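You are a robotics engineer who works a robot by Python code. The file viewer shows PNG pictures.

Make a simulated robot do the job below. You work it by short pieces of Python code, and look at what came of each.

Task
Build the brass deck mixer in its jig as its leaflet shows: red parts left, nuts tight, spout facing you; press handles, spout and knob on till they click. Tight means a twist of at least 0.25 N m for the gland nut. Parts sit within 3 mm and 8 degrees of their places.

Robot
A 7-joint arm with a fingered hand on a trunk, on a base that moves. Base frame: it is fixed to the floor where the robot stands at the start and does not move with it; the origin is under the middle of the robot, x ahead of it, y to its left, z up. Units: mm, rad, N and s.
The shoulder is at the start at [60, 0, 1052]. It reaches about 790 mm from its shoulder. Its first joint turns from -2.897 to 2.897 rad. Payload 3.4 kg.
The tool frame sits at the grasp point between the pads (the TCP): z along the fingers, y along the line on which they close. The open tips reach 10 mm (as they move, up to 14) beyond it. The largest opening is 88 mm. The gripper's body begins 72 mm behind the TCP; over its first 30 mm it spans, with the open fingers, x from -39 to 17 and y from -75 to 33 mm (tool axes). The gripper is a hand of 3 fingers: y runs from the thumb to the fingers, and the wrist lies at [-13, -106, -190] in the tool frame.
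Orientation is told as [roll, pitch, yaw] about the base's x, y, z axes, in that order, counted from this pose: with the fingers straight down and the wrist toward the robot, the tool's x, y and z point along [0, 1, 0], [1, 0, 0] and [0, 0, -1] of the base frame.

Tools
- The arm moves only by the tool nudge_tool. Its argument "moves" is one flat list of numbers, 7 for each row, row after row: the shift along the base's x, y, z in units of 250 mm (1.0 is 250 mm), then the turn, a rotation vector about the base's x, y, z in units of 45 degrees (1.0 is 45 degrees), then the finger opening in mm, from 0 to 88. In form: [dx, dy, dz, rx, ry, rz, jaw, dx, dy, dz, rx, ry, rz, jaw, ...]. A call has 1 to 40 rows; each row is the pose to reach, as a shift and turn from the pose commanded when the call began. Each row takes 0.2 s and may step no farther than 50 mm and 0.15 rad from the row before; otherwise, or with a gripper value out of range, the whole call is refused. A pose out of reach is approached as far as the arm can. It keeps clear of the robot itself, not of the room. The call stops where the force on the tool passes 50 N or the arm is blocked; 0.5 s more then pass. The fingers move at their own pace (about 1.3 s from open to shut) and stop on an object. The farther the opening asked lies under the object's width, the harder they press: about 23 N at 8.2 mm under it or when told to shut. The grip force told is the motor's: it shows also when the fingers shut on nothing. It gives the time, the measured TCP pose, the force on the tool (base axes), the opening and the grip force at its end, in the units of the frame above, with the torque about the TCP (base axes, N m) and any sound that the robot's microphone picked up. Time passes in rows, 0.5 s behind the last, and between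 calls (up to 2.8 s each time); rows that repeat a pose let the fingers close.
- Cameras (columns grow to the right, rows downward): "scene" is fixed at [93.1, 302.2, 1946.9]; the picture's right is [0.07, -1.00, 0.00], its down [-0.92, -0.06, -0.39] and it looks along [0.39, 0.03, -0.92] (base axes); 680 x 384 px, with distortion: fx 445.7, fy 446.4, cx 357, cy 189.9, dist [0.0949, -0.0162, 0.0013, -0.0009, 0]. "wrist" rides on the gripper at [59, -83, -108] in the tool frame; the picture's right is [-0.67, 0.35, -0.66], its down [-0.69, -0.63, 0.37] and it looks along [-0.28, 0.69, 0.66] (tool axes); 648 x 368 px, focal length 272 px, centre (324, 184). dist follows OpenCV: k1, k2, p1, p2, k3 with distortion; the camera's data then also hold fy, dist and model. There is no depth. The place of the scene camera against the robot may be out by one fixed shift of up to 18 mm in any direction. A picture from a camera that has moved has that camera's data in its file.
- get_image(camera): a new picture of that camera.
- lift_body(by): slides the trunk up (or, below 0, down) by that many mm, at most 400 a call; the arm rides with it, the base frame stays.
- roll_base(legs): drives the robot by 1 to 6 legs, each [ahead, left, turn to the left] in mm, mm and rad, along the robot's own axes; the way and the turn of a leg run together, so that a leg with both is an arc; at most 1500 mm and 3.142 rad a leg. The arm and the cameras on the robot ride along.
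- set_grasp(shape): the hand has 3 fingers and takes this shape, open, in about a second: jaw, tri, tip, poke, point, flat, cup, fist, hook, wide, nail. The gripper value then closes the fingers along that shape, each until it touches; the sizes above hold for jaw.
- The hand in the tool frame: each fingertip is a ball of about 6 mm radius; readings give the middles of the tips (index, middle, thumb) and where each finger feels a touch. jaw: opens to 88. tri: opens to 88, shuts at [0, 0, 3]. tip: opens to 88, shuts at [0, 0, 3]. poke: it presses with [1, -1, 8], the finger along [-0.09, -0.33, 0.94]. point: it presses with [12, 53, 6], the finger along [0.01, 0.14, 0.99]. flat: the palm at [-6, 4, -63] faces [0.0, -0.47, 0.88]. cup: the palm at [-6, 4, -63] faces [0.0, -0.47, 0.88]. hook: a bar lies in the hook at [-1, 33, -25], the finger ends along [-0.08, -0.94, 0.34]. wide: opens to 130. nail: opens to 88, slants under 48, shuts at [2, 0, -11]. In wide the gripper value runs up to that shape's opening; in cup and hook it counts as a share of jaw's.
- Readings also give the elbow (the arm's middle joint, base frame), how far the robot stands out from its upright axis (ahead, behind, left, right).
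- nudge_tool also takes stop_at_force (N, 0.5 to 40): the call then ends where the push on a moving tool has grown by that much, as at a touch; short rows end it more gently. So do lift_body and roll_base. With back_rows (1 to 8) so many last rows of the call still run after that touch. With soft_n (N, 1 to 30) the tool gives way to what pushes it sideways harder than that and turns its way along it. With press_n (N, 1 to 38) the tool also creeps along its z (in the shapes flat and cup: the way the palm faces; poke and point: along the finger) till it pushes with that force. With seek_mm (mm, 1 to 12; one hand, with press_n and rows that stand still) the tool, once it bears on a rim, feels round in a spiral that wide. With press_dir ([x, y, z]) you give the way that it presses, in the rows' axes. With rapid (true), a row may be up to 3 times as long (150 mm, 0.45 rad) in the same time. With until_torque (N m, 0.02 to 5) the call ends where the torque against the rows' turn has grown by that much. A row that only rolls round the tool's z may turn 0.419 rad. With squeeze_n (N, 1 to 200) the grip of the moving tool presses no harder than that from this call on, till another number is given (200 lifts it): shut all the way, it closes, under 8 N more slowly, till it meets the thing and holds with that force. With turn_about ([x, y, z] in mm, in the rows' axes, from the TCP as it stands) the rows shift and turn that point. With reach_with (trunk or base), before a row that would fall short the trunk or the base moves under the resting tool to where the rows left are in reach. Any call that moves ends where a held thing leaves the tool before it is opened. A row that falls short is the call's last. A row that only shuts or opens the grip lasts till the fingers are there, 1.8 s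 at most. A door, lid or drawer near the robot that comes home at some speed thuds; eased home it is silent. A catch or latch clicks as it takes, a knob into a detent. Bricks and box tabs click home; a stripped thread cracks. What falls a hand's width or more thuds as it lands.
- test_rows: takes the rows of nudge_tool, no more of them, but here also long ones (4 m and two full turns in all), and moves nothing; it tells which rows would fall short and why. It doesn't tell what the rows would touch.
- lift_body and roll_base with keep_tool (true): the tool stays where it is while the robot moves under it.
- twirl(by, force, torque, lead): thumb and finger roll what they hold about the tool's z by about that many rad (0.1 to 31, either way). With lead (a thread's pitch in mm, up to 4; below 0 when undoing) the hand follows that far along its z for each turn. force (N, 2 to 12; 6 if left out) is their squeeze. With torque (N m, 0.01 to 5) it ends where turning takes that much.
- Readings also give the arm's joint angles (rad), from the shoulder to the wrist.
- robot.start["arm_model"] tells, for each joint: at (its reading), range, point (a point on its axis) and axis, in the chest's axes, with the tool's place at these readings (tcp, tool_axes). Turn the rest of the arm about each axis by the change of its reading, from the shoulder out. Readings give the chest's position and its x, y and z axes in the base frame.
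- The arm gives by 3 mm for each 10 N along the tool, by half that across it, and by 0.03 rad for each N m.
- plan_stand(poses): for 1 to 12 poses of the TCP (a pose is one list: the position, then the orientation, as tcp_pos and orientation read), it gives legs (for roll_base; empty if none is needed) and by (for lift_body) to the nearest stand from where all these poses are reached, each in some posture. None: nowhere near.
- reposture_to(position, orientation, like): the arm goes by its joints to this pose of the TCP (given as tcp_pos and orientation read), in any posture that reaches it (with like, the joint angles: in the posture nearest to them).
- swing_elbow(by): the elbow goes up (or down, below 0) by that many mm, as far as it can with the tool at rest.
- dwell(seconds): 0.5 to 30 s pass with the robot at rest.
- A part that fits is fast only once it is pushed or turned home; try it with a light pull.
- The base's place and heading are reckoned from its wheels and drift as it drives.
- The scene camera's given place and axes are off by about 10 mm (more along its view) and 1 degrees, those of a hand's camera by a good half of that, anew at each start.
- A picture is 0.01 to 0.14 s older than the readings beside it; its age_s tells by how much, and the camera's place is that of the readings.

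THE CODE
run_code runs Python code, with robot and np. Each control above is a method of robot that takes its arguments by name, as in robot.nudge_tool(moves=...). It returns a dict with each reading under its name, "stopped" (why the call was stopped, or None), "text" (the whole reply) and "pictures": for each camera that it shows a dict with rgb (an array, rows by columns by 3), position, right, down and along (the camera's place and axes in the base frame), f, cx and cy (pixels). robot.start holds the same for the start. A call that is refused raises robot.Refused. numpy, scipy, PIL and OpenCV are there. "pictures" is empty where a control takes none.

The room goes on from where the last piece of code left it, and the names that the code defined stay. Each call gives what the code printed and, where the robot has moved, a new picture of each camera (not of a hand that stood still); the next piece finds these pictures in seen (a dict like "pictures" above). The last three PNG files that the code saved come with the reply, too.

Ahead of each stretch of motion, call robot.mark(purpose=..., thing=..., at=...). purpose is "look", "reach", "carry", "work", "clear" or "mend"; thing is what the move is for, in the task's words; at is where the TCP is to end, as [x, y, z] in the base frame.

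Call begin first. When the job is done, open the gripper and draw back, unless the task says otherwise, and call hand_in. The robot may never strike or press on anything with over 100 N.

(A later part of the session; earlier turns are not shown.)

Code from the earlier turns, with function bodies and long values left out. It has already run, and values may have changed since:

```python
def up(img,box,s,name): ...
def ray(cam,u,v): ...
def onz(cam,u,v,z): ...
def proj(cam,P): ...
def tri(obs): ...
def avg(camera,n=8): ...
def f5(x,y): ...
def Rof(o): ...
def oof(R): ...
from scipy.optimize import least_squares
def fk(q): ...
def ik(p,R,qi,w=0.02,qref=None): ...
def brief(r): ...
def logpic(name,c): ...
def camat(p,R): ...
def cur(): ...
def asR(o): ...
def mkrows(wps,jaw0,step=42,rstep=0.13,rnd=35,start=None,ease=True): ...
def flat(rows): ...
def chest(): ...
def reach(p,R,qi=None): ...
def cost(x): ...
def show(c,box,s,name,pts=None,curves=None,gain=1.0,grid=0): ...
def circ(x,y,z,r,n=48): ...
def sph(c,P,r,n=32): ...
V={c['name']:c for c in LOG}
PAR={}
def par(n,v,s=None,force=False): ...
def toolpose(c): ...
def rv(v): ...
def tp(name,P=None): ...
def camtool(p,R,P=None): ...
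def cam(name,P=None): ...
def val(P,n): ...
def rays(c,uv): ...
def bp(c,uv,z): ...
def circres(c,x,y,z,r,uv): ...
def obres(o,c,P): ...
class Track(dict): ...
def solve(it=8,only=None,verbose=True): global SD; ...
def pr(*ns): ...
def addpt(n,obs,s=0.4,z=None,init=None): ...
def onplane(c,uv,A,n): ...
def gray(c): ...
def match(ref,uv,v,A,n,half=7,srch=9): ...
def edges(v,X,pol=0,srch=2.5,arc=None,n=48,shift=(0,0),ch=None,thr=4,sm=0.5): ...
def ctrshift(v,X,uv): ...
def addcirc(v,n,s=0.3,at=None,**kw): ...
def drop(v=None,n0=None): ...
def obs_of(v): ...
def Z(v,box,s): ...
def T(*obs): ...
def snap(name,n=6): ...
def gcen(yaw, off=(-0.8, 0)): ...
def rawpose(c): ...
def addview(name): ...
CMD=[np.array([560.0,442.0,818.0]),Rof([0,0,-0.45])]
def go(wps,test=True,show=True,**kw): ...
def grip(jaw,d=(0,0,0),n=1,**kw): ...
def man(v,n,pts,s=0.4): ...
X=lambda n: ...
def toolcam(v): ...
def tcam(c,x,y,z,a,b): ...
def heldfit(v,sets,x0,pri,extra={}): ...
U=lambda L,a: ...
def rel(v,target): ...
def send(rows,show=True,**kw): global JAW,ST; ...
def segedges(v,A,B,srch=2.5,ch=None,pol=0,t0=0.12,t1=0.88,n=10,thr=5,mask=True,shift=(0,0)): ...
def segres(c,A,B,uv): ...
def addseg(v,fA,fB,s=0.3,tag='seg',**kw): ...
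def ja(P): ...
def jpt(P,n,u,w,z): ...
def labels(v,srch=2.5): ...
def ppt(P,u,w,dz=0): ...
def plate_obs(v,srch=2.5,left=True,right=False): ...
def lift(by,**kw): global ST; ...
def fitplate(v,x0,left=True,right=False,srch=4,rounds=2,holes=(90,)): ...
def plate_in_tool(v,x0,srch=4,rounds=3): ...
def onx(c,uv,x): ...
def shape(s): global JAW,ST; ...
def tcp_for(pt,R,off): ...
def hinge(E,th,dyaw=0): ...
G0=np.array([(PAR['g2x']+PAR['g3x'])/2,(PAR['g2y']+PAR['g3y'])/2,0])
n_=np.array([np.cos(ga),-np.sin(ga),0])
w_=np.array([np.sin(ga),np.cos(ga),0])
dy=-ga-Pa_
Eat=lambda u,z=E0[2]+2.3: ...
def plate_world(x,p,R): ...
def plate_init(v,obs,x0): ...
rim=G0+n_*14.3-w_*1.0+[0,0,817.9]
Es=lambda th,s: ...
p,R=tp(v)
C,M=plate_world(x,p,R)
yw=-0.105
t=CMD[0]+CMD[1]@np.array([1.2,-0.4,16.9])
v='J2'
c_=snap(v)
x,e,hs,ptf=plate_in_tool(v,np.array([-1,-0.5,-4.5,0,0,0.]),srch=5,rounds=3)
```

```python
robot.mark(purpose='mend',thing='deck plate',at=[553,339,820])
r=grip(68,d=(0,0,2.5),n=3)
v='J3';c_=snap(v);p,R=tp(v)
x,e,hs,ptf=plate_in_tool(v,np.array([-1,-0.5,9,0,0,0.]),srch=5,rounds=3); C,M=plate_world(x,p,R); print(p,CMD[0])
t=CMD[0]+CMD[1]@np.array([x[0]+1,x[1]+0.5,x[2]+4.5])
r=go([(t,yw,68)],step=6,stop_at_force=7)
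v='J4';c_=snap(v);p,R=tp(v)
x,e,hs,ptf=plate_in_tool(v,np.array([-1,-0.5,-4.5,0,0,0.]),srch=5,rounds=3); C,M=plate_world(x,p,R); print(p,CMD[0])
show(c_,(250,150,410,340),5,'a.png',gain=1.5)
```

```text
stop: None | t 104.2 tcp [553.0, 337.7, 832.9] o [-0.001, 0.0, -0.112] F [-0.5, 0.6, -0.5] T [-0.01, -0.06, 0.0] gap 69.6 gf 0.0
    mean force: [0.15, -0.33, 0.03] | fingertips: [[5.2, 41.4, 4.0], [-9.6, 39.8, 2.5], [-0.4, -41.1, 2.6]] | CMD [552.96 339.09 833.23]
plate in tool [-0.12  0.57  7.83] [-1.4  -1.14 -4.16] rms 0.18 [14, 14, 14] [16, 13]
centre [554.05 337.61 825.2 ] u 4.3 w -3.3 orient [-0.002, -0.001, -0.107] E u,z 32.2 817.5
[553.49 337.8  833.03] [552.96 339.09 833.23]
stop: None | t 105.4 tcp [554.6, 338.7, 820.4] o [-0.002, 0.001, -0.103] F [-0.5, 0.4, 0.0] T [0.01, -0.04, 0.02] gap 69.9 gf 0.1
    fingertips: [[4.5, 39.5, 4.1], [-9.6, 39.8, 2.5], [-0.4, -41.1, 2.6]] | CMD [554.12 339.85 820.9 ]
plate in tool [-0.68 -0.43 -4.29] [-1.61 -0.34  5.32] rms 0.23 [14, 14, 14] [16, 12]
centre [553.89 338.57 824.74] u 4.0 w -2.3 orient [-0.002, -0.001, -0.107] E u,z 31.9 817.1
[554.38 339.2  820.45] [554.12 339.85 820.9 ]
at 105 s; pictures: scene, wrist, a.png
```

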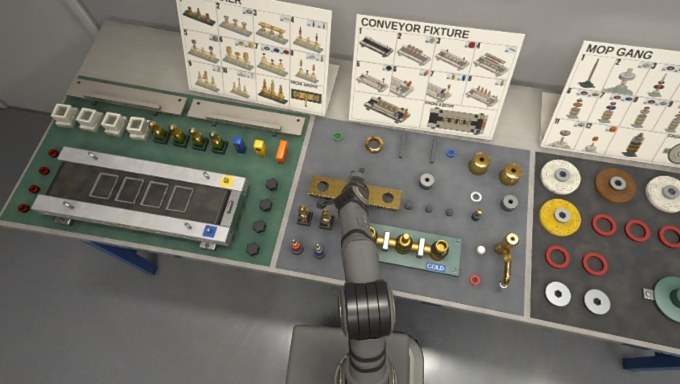

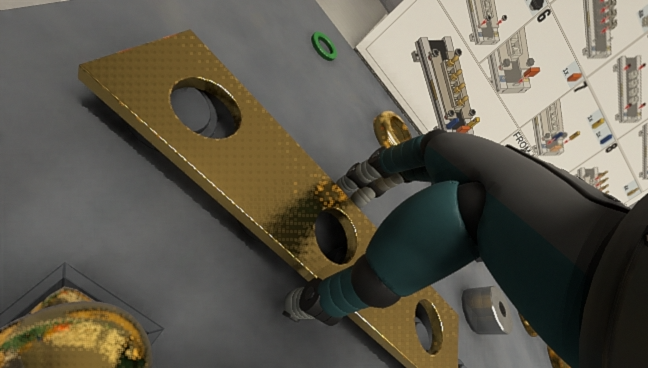

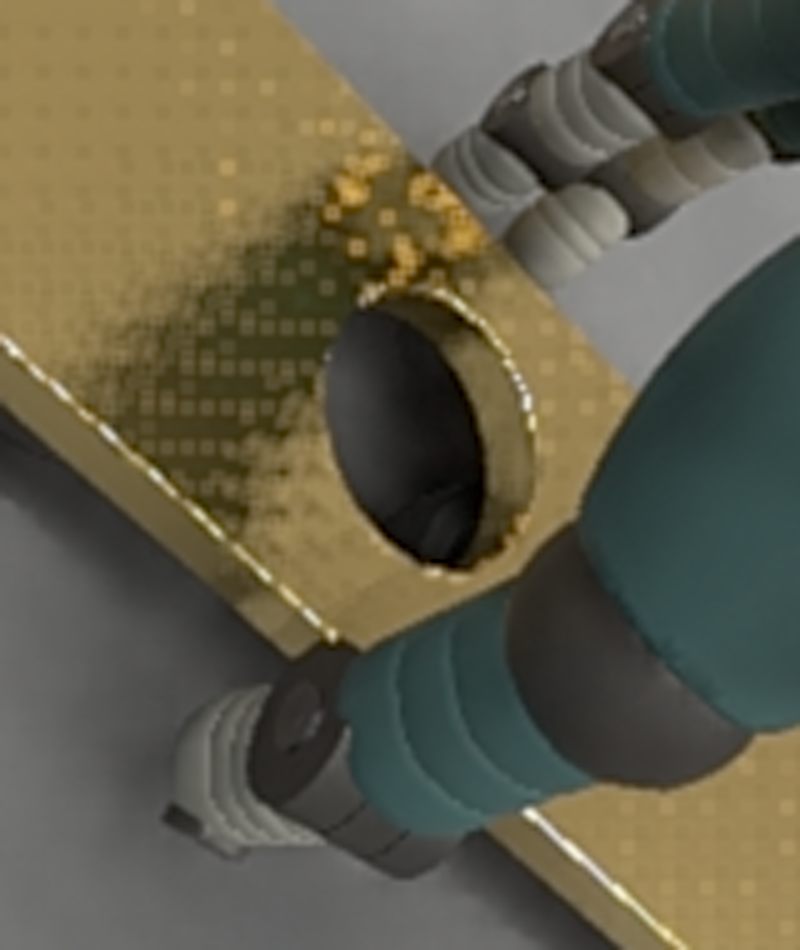

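```python
robot.mark(purpose='carry',thing='deck plate',at=[414,203,857])
r=grip(0,squeeze_n=24)
v='J5';c_=snap(v)
x,e,hs,ptf=plate_in_tool(v,np.array([-1,-0.5,-4.5,0,0,0.]),srch=5,rounds=3)
assert r['finger_force']>18
r=go([(CMD[0]+[0,0,12],yw,0)],step=5,hold=1)
v='J6';c_=snap(v);p,R=tp(v)
x,e,hs,ptf=plate_in_tool(v,x,srch=6,rounds=4); C,M=plate_world(x,p,R)
show(c_,(0,0,500,368),2,'a.png',gain=1.5,curves=[e]+hs)
```

```text
stop: None | t 106.9 tcp [554.6, 338.7, 820.2] o [-0.001, 0.001, -0.103] F [0.3, 0.1, -0.1] T [0.01, -0.01, 0.03] gap 50.6 gf 23.2
    mean force: [0.12, -0.44, 0.12] | fingertips: [[4.8, 31.5, 3.0], [-9.4, 31.4, 2.4], [0.0, -31.8, 3.1]] | touch: [[5.5, 27.2, 3.3], [-9.2, 26.9, 3.4], [-0.7, -28.9, 3.0]] | CMD [554.12 339.85 820.9 ]
plate in tool [-0.64 -0.31 -4.41] [-2.6  -0.33  4.94] rms 0.2 [14, 14, 14] [16, 12]
stop: None | t 108.3 tcp [554.5, 339.2, 833.0] o [-0.001, 0.001, -0.103] F [0.6, 0.0, -7.4] T [0.01, 0.0, -0.03] gap 45.5 gf 22.7
    fingertips: [[5.2, 29.4, 3.4], [-9.4, 31.4, 2.4], [0.0, -31.8, 3.1]] | touch: [[5.7, 26.9, 3.1], [-9.2, 27.0, 3.0], [0.4, -29.4, 3.0]] | CMD [554.12 339.85 832.9 ]
plate in tool [-0.76 -0.7  -3.72] [-2.3  37.04  3.91] rms 0.24 [14, 14, 14] [16, 13]
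centre [553.36 338.87 836.38] u 3.5 w -2.1 orient [0.037, -0.003, -0.107] E u,z 31.4 828.8
at 108 s; pictures: scene, wrist, a.png
```

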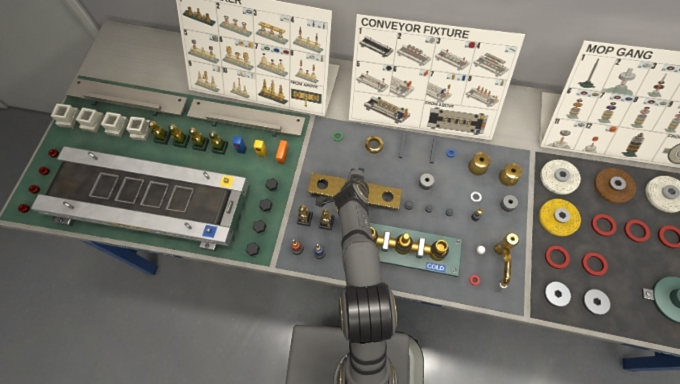

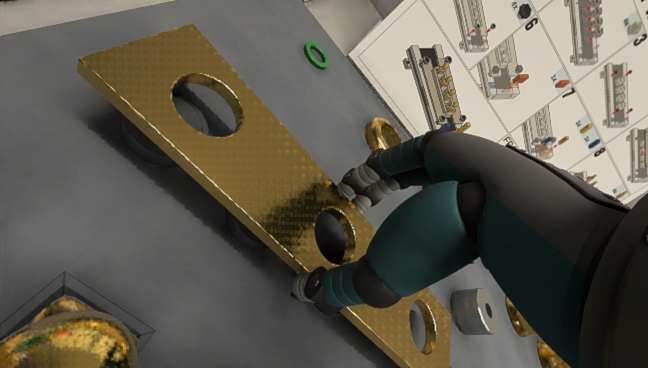

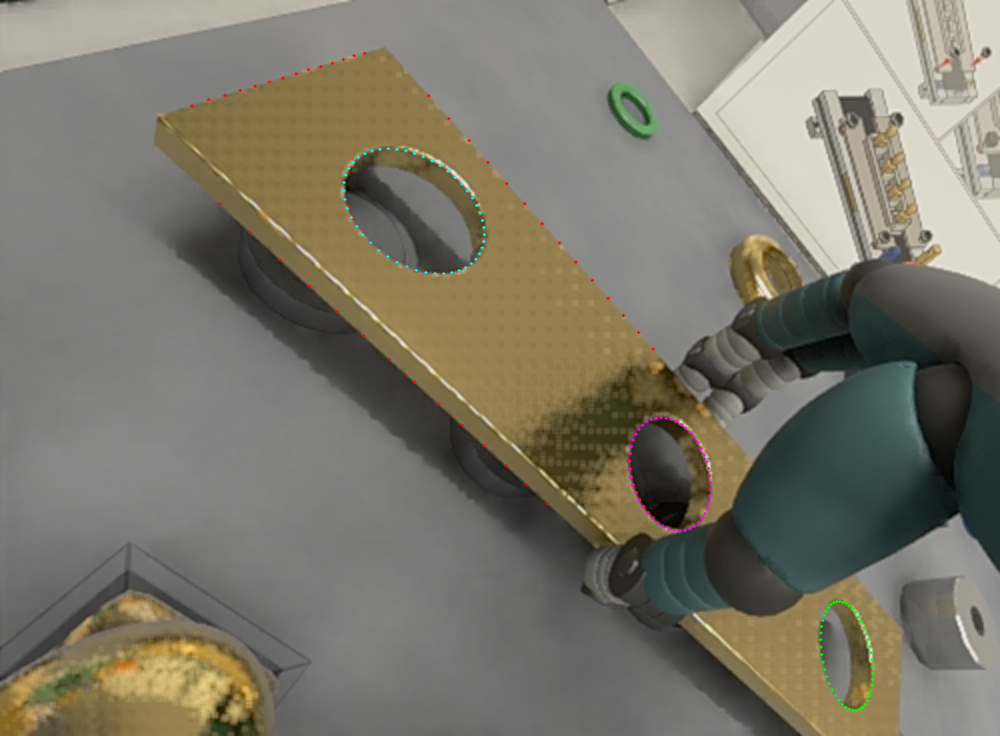

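```python
x6=x.copy()
v='J7';c_=snap(v);p,R=tp(v)
x,e,hs,ptf=plate_in_tool(v,x,srch=6,rounds=4); C,M=plate_world(x,p,R)
print(robot.test_rows(moves=[0,0,0,0,0,0,0])['text'])
```

```text
plate in tool [-0.77 -0.71 -3.71] [-2.68 37.2   3.94] rms 0.25 [14, 14, 14] [16, 13]
centre [553.36 338.86 836.38] u 3.5 w -2.1 orient [0.037, -0.003, -0.107] E u,z 31.4 828.8
every row is in reach
fingertips at the last pose, as now bent (base frame): [[585.0, 342.0, 830.0], [585.0, 328.0, 830.0], [523.0, 344.0, 830.0]]
at 108 s; pictures: scene, wrist
```

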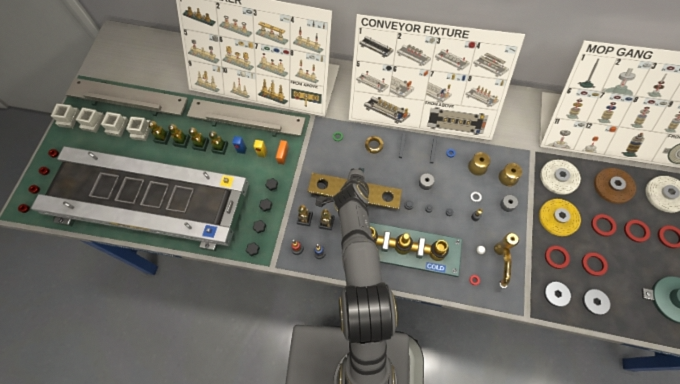

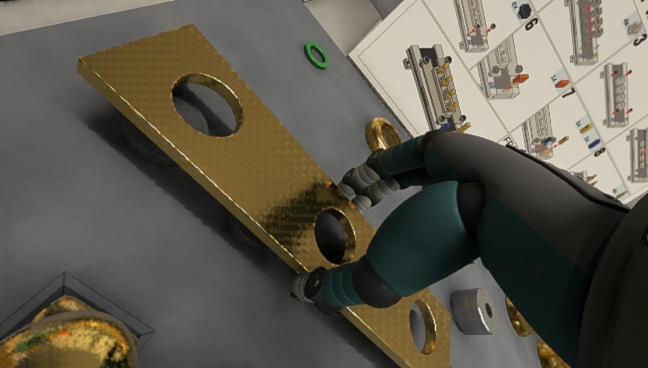

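```python
def plate_target(x,z):
    Md=Rof([0,0,ja(PAR)]); Rt=Md@rv(x[3:6]).T
    return np.array([PAR['pMx'],PAR['pMy'],z])-Rt@x[:3],Rt
t,Rt=plate_target(x,923); print(t,oof(Rt),ja(PAR))
p0=CMD[0].copy()
r=go([(p0+[0,0,96],Rt,0),(np.r_[t[:2],929],Rt,0),(t,Rt,0)],step=22,rnd=22); print(r['joint angles'])
v='K1';c_=snap(v)
labels(v); solve(it=3)
p,R=tp(v)
x,e,hs,ptf=plate_in_tool(v,x,srch=5,rounds=4); C,M=plate_world(x,p,R)
show(cam(v),(0,0,500,368),2,'a.png',gain=1.5,curves=[e]+hs+[proj(cam(v),circ(*X(n),n=50)) for n in [('pLx','pLy','topz','topr'),('pMx','pMy','topMz','mr'),('pRx','pRy','topz','topr')]])
```

```text
[414.74 203.28 919.27] [-0.04  0.   -0.11] -0.11039747529124504
stop: None | t 111.9 tcp [416.0, 202.2, 919.4] o [-0.034, -0.001, -0.104] F [-0.7, 0.1, -7.6] T [0.01, 0.01, 0.01] gap 45.6 gf 22.8
    fingertips: [[4.4, 29.9, 3.1], [-9.4, 31.4, 2.4], [0.0, -31.8, 3.1]] | touch: [[4.7, 26.9, 2.9], [-9.0, 27.4, 2.5], [0.4, -29.3, 2.9]] | CMD [414.74 203.28 919.27]
[0.091, -0.398, -0.178, 2.368, 0.017, 0.524, -0.199]
chi 214.3 n 195
 big N5 circ ('g2x', 'g2y', 'gz', 'bossr') 5.1
plate in tool [-1.09 -0.37 -2.07] [-9.77 46.62  8.45] rms 0.28 [14, 13, 14] [16, 8]
centre [414.48 201.8  921.8 ] u -119.6 w -153.5 orient [0.012, -0.01, -0.112] E u,z -91.7 914.4
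at 112 s; pictures: scene, wrist, a.png
```

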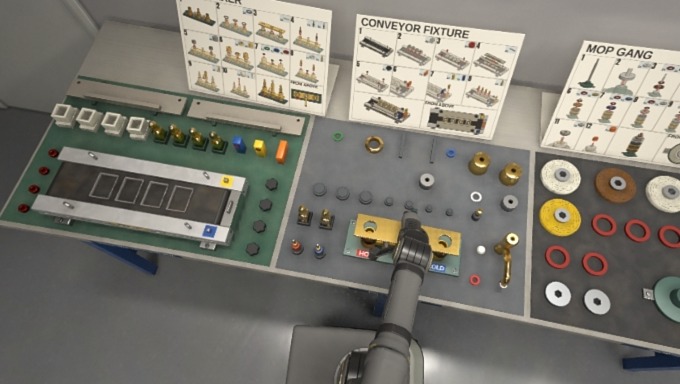

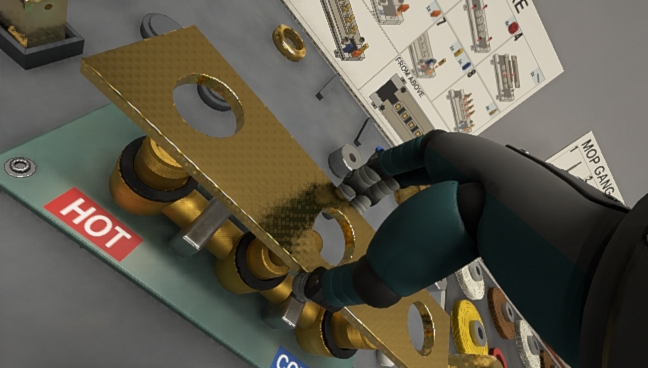

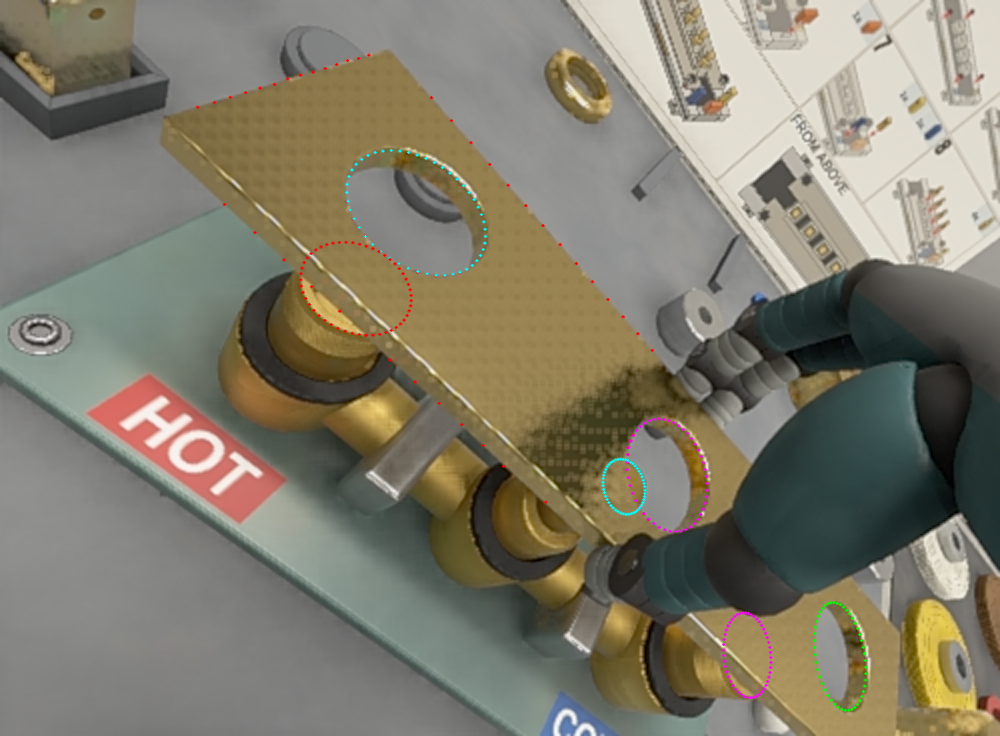

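```python
drop(v='N5')
t,Rt=plate_target(x,912)
dR=Rt@R.T; Rc=dR@CMD[1]; tc=rel(v,t); print(tc-CMD[0],oof(Rc))
r=go([(tc,Rc,0),(np.r_[tc[:2],854.5],Rc,0)],step=10,rnd=1,stop_at_force=6.5)
v='K2';c_=snap(v)
p,R=tp(v)
x,e,hs,ptf=plate_in_tool(v,x,srch=5,rounds=4); C,M=plate_world(x,p,R)
show(cam(v),(0,0,500,368),2,'a.png',gain=1.5,curves=[e]+hs)
```

```text
[-0.49  0.76 -9.81] [-0.05  0.01 -0.1 ]
stop: stopped in row 8: the force on the tool changed by as much as was asked; the commanded pose now lies on the row's line, as far along as the tool got | t 115.4 tcp [414.8, 203.8, 859.3] o [-0.053, 0.012, -0.104] F [-1.3, -0.9, -5.9] T [0.02, -0.05, -0.02] gap 45.9 gf 23.3
    fingertips: [[4.5, 29.4, 4.4], [-9.5, 29.7, 3.3], [0.0, -31.8, 3.1]] | touch: [[5.8, 26.8, 3.6], [-9.1, 27.4, 3.1], [0.3, -29.0, 3.5]] | CMD [414.25 204.05 859.22]
plate in tool [-1.21 -0.93 -2.63] [-6.87 55.65  5.21] rms 0.21 [9, 12, 14] []
centre [413.67 202.61 862.45] u -120.5 w -152.8 orient [0.003, 0.005, -0.11] E u,z -92.7 854.6
at 115 s; pictures: scene, wrist, a.png
```

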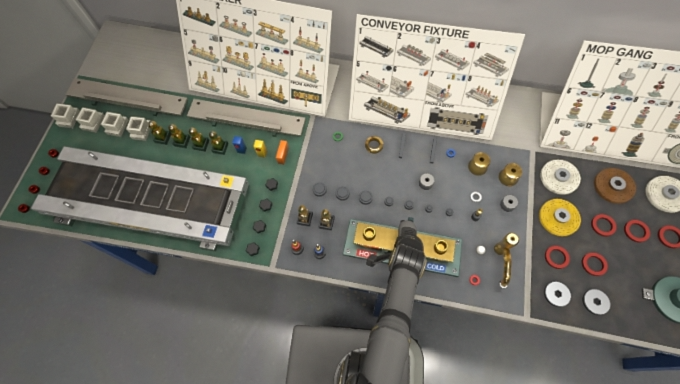

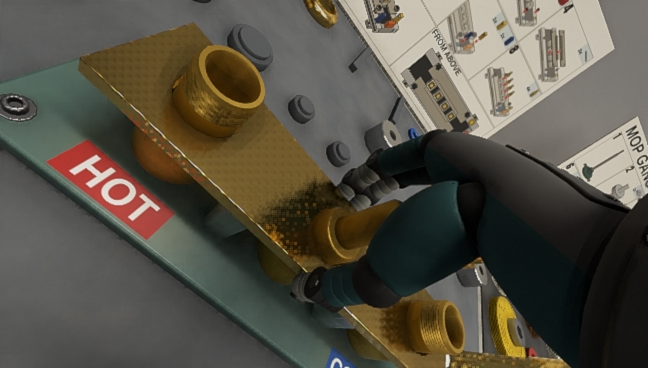

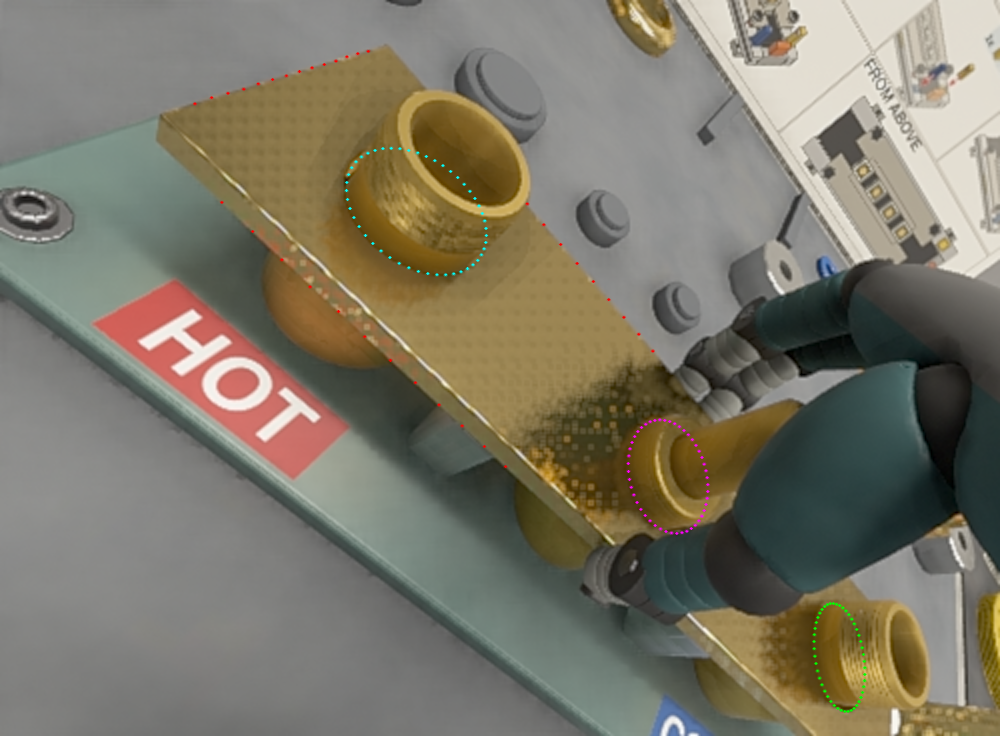

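```python
r=go([(CMD[0]+[0,0,-3],CMD[1],0)],step=2,hold=2)
v='K3';c_=snap(v); labels(v); solve(it=3,verbose=False)
p,R=tp(v)
x,e,hs,ptf=plate_in_tool(v,x,srch=4,rounds=3); C,M=plate_world(x,p,R)
```

```text
stop: None | t 116.5 tcp [414.4, 202.6, 858.9] o [-0.05, 0.009, -0.102] F [1.5, 0.0, 1.0] T [0.03, -0.08, -0.03] gap 45.8 gf 23.5
    mean force: [0.89, -0.51, 1.01] | fingertips: [[4.5, 29.4, 4.4], [-8.2, 30.2, 3.4], [0.0, -31.8, 3.1]] | touch: [[5.5, 26.9, 5.1], [-7.8, 26.2, 2.3], [-0.1, -29.0, 2.7]] | CMD [414.25 204.05 856.22]
plate in tool [-1.12 -1.13 -3.47] [-5.71 55.75  3.72] rms 0.25 [9, 9, 14] []
centre [413.15 202.66 862.  ] u -121.1 w -152.8 orient [0.004, 0.003, -0.108] E u,z -93.2 854.2
at 117 s; pictures: scene, wrist
```

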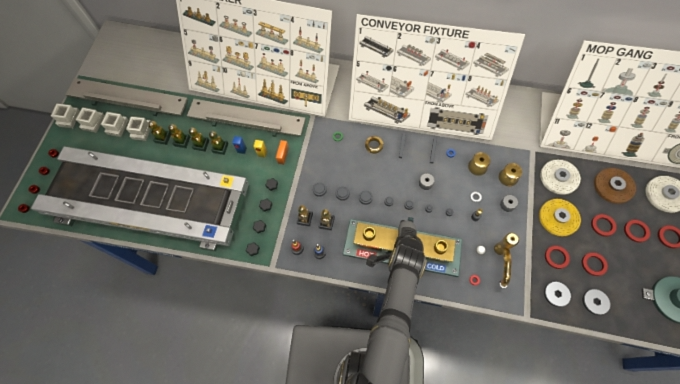

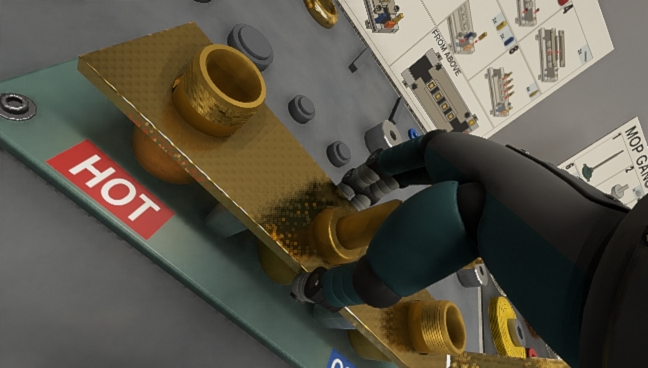

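```python
def onaxis(v,uv,xy):
    c=cam(v) if isinstance(v,str) else v
    f=lambda z:proj(c,[xy[0],xy[1],z[0]])[0]-uv
    s=least_squares(f,[850.]); return round(s.x[0],1),np.round(s.fun,1).tolist()
print('cR',T(('S',293.2,240.1),('start',230.7,93.0),('stand',336.3,218.3)),'cB',T(('S',317.2,244.5),('start',256,122.8),('stand',356.2,241.8)))
c_=cam('pM1'); show(c_,(40,0,250,90),6,'a.png',gain=1.4,grid=10)
c_=cam('pL1'); show(c_,(270,215,335,285),14,'b.png',gain=1.8,curves=[proj(c_,circ(PAR['pLx'],PAR['pLy'],z,11.55,n=100)) for z in (868,863,858,853)])
c_=cam('stand'); show(c_,(298,205,368,265),14,'c.png',gain=1.4,grid=10)
```

```text
cR (array([388.44, 477.2 , 881.96]), [0.3, 0.2, 0.1]) cB (array([381.99, 417.17, 882.18]), [0.1, 0.2, 0.1])
at 117 s; pictures: a.png, b.png, c.png
```

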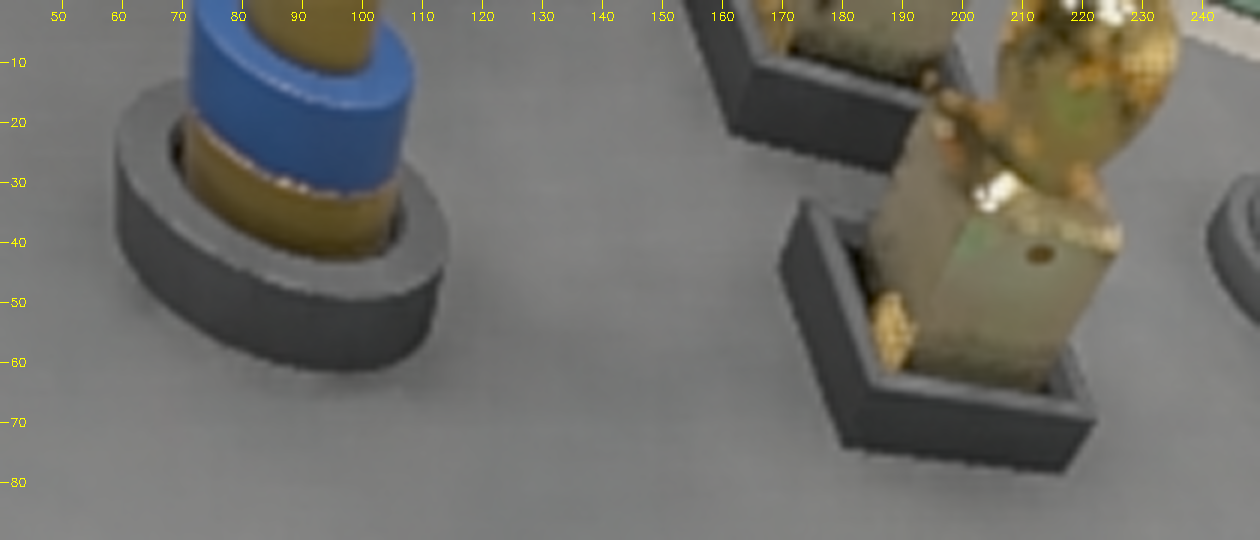

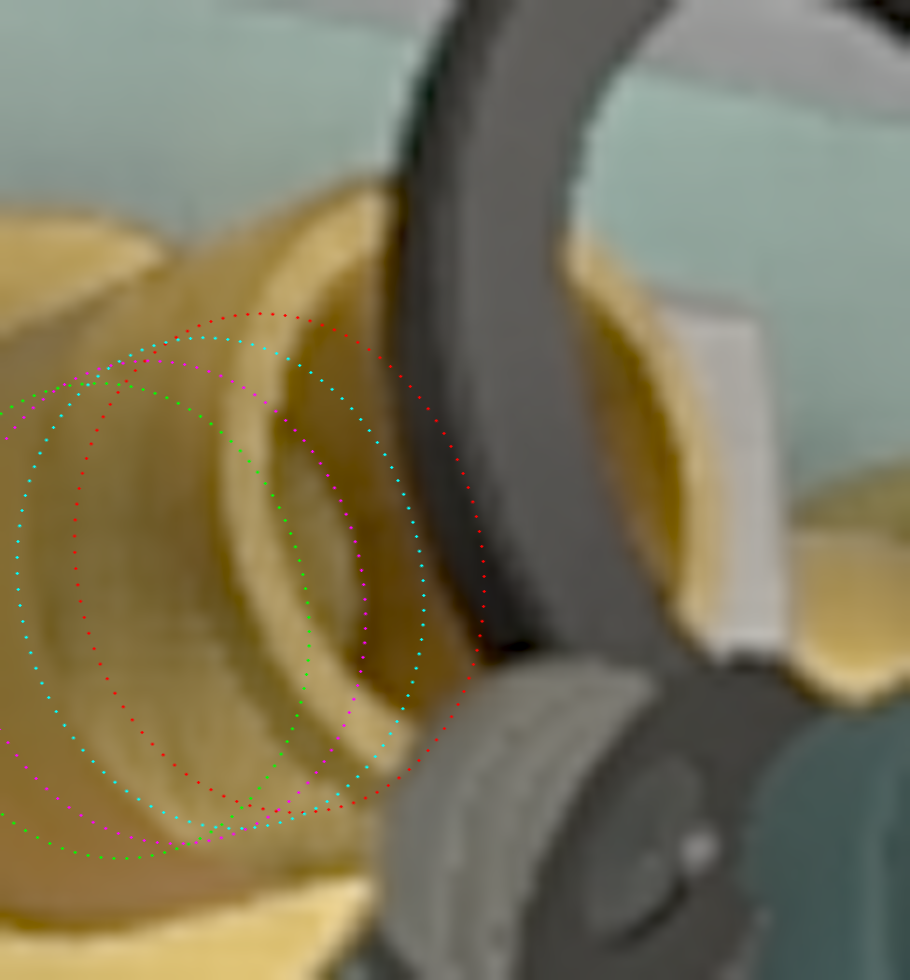

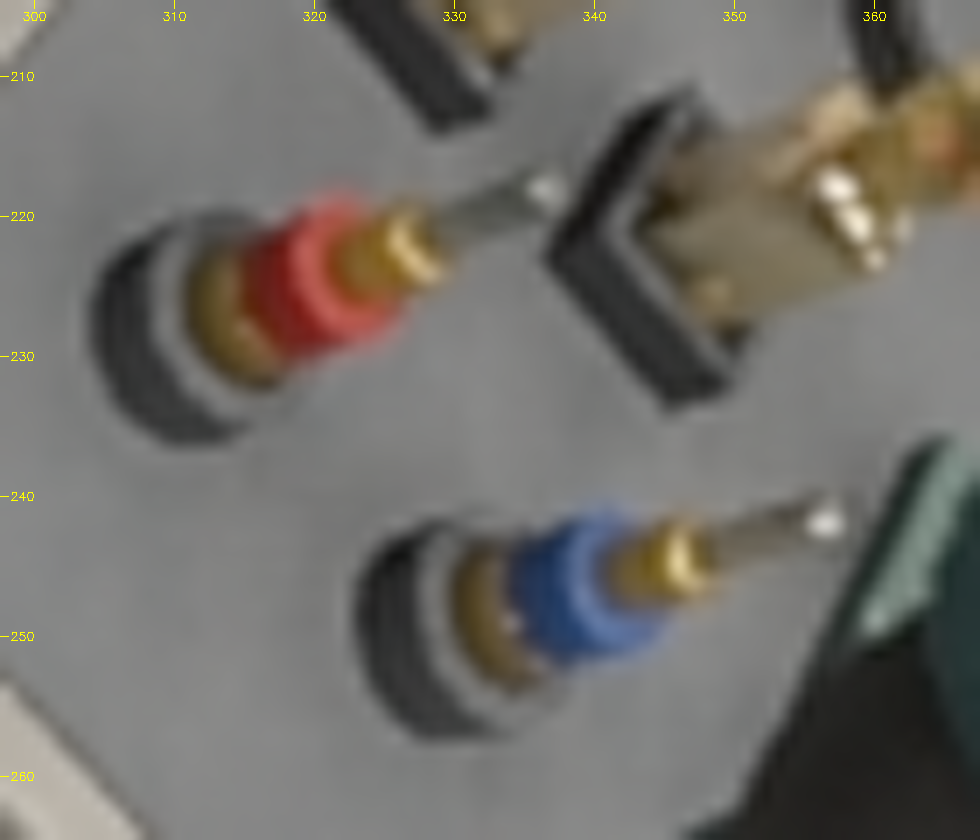

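```python
addpt('cR',[('S',293.2,240.1),('start',230.7,93.0),('stand',336.3,218.3)],z='ctop');addpt('cB',[('S',317.2,244.5),('start',256,122.8),('stand',356.2,241.8)],z='ctop')
a=Z('pM1',(40,0),6)
for n,v_ in dict(choldz=815,choldr=17,cb0=826,cb1=840,cbr=10.5,ccr=6.5,ccz=857).items(): par(n,v_)
man('pM1',('cBx','cBy','matz','choldr'),[a(117,235),a(160,297),a(240,350),a(345,372),a(410,355)])
man('pM1',('cBx','cBy','choldz','choldr'),[a(117,140),a(150,205),a(230,268),a(350,300),a(425,283),a(449,235),a(165,80)])
man('pM1',('cBx','cBy','cb0','cbr'),[a(192,115),a(230,155),a(290,187),a(350,196),a(395,178)])
man('pM1',('cBx','cBy','cb1','cbr'),[a(197,10),a(235,60),a(300,98),a(365,110),a(405,95),a(414,65)])
man('pM1',('cBx','cBy','cb1','ccr'),[a(252,25),a(285,57),a(340,73),a(368,62)])
solve(it=4); pr('cRx','cRy','cBx','cBy','ctop','choldz','choldr','cb0','cb1','cbr','ccr','matz')
a=Z('stand',(298,205),14); print(onaxis('stand',a(420,245)[1:],(PAR['cRx'],PAR['cRy'])),onaxis('stand',a(692,557)[1:],(PAR['cBx'],PAR['cBy'])))
```

```text
chi 212.6 n 209
 big g3near circ ('g2x', 'g2y', 'tierz', 'tierr') 4.6
cRx=388.5±0.9  cRy=477.3±0.7  cBx=382.4±0.6  cBy=417.8±0.6  ctop=881.9±1.2  choldz=817.8±1.1  choldr=16.02±0.12  cb0=828.3±1.1  cb1=842.5±1.1  cbr=9.949±0.14  ccr=5.316±0.18  matz=803.6±1.1
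(np.float64(857.8), [-0.1, -0.2]) (np.float64(858.3), [0.0, 0.0])
at 117 s; pictures: none, as the robot has not moved
```

```python
robot.mark(purpose='clear',thing='deck plate',at=[414,204,930])
r=grip(68,d=(0.5,-0.5,0.8),show=False)
CMD[0]=CMD[0]+[0.3,-0.8,0]
robot.mark(purpose='reach',thing='red cartridge',at=[389,479,841])
yw=-0.2; p=CMD[0].copy(); t=np.array([PAR['cRx'],PAR['cRy'],0])-gcen(yw,(-1.5,-0.3))
r=go([(np.r_[p[:2],940],Rof([0,0,-0.11]),68),(np.r_[t[:2],930],yw,42),(np.r_[t[:2],862],yw,38)],rnd=28)
v='cR1';c_=snap(v)
def cart(xy,dz=0): return [circ(xy[0],xy[1],PAR[z]+dz,PAR[r_],n=50) for z,r_ in [('choldz','choldr'),('cb0','cbr'),('cb1','cbr'),('ccz','ccr')]]
show(c_,(220,150,420,368),5,'a.png',gain=1.4,curves=[proj(c_,k) for k in cart((PAR['cRx'],PAR['cRy']))],grid=20)
S3=avg('scene',4); V['S3']=S3; show(cam('S3'),(338,205,468,282),8,'b.png')
```

```text
stop: None | t 120.5 tcp [389.2, 479.9, 861.3] o [0.002, -0.002, -0.198] F [0.4, -0.4, 0.0] T [-0.02, -0.04, -0.02] gap 38.4 gf 0.0
    fingertips: [[4.4, 24.4, 4.0], [-8.9, 24.7, 3.2], [0.2, -26.0, 2.0]] | CMD [389.08 478.74 862.  ]
at 121 s; pictures: scene, wrist, a.png, b.png
```

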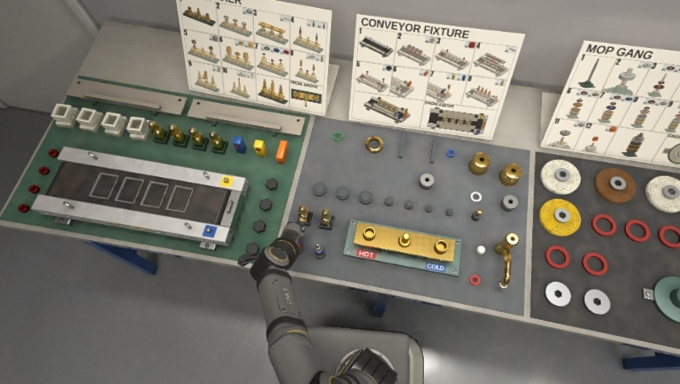

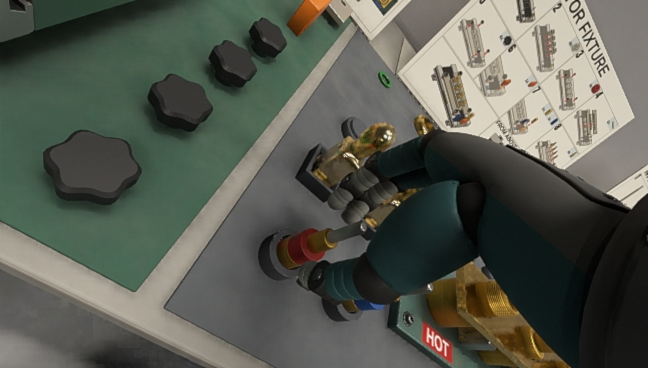

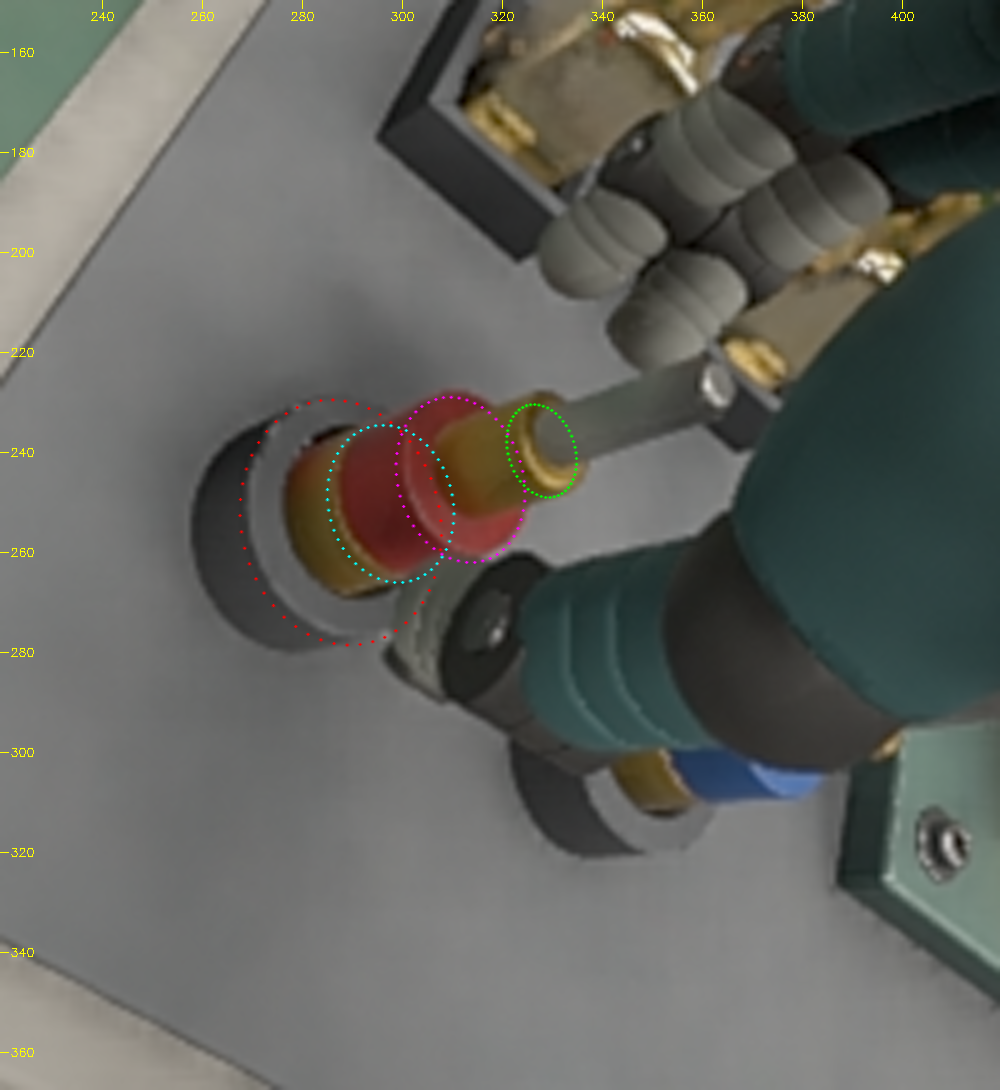

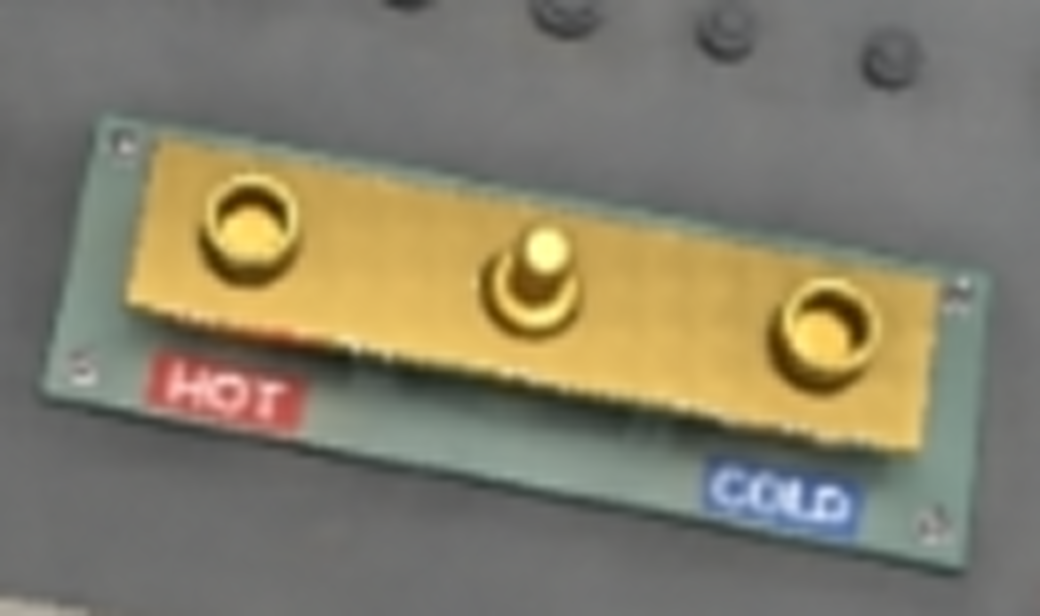

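```python
a=Z(v,(220,150),5)
man(v,('cRx','cRy','matz','choldr'),[a(191,530),a(205,470),a(240,425),a(212,600),a(255,640),a(300,653)])
man(v,('cRx','cRy','choldz','choldr'),[a(247,505),a(262,440),a(300,403),a(265,580),a(310,630),a(355,640)])
man(v,('cRx','cRy','cb1','cbr'),[a(402,470),a(415,415),a(460,391),a(425,530),a(475,560),a(515,540)])
man(v,('cRx','cRy','cb0','cbr'),[a(340,490),a(350,450),a(360,545),a(400,573)])
man(v,('cBx','cBy','matz','choldr'),[a(510,750),a(522,805),a(560,848),a(600,857)])
addpt('cR',[a(714,385)],z='ctop',s=0.8)
labels(v); solve(it=4); pr('cRx','cRy','cBx','cBy','ctop','cb0','cb1','cbr')
p,R=tp(v); print('in tool',R.T@(np.array([PAR['cRx'],PAR['cRy'],PAR['cb1']])-p),p,CMD[0])
t=rel(v,np.array([PAR['cRx'],PAR['cRy'],PAR['cb1']-5.5+3])-gcen(yw,(-1.7,-0.3)))
r=go([(t,yw,36)],step=12)
assert not r['stopped']
r=grip(0,squeeze_n=12)
v='cR2';c_=snap(v); show(c_,(270,170,400,300),8,'a.png',gain=1.4)
```

```text
chi 238.2 n 215
 big g3near circ ('g2x', 'g2y', 'tierz', 'tierr') 4.7
cRx=388.8±0.6  cRy=477.2±0.6  cBx=382.5±0.5  cBy=417.7±0.6  ctop=881.9±1.1  cb0=828.9±1.1  cb1=842.5±1.1  cbr=10±0.092
in tool [-2.41  0.7  18.01] [388.57 479.64 860.48] [389.08 478.74 862.  ]
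stop: None | t 121.6 tcp [390.2, 479.1, 841.0] o [0.002, -0.002, -0.197] F [0.1, 0.4, 0.4] T [0.0, -0.01, 0.0] gap 36.0 gf 0.2
    fingertips: [[5.2, 23.0, 3.4], [-9.2, 23.3, 2.9], [0.1, -23.8, 2.0]] | CMD [389.95 477.86 841.49]
stop: None | t 123.3 tcp [390.2, 479.1, 840.9] o [0.002, -0.002, -0.197] F [-0.2, 0.2, 0.1] T [0.01, 0.03, 0.01] gap 14.2 gf 8.6
    mean force: [-0.05, -0.08, 0.16] | fingertips: [[4.7, 12.2, 3.6], [-9.4, 11.5, 2.8], [0.1, -14.2, 1.5]] | touch: [[3.1, 9.3, 3.1], [-8.0, 7.8, 3.2], [0.4, -10.4, 2.3]] | CMD [389.95 477.86 841.49]
at 123 s; pictures: scene, wrist, a.png
```

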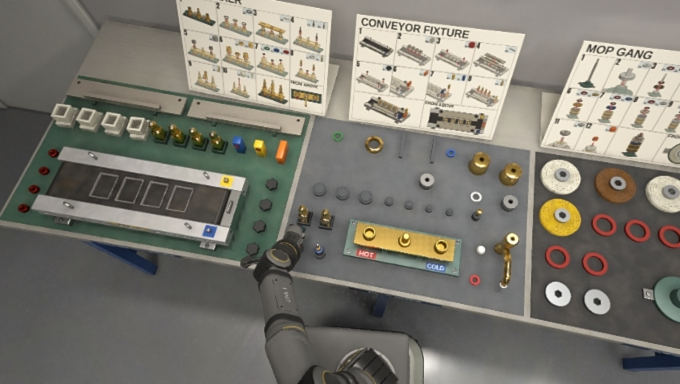

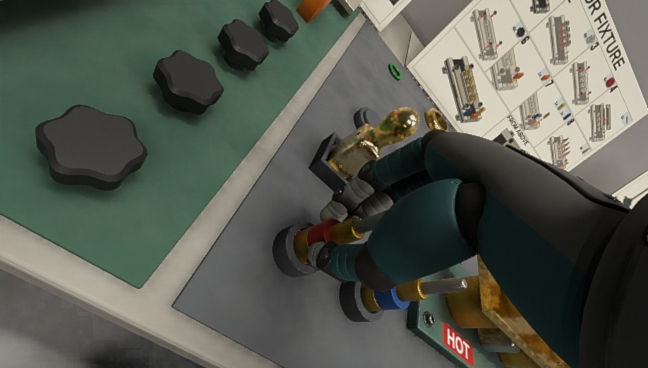

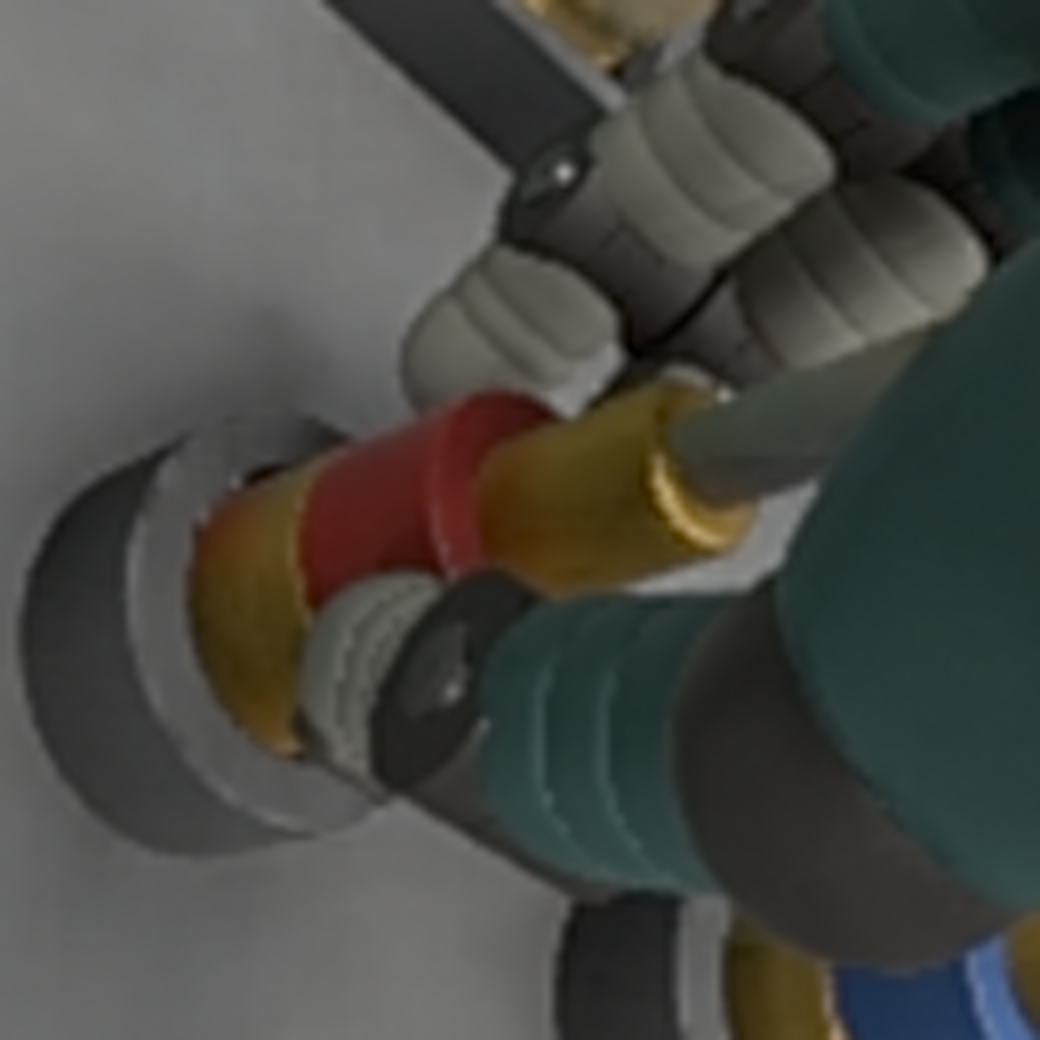

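```python
robot.mark(purpose='carry',thing='red cartridge',at=[424,294,894])
p=CMD[0].copy(); t=np.array([PAR['pLx'],PAR['pLy'],929])-gcen(yw,(-1.7,-0.3))
r=go([(p+[0,0,25],yw,0)],step=12,show=False,ease=False) if False else None
r=go([(p+[0,0,103],yw,0),(np.r_[t[:2],944],yw,0),(t,yw,0)],step=36,rnd=22)
v='cR3';c_=snap(v); labels(v); solve(it=3,verbose=False)
show(cam(v),(240,180,400,310),8,'a.png',gain=1.5,curves=[proj(cam(v),circ(*X(n),n=60)) for n in [('pLx','pLy','topz','topr'),('pLx','pLy','topz','borer')]])
```

```text
stop: None | t 125.9 tcp [422.8, 294.6, 928.7] o [0.004, -0.002, -0.197] F [-0.5, 0.1, -1.0] T [0.01, 0.01, 0.01] gap 11.7 gf 11.9
    fingertips: [[4.3, 11.3, 3.0], [-9.6, 11.0, 3.9], [0.4, -12.2, 2.2]] | touch: [[4.0, 8.6, 3.1], [-8.5, 7.9, 2.9], [-0.5, -9.2, 3.0]] | CMD [424.49 293.5  929.  ]
at 126 s; pictures: scene, wrist, a.png
```

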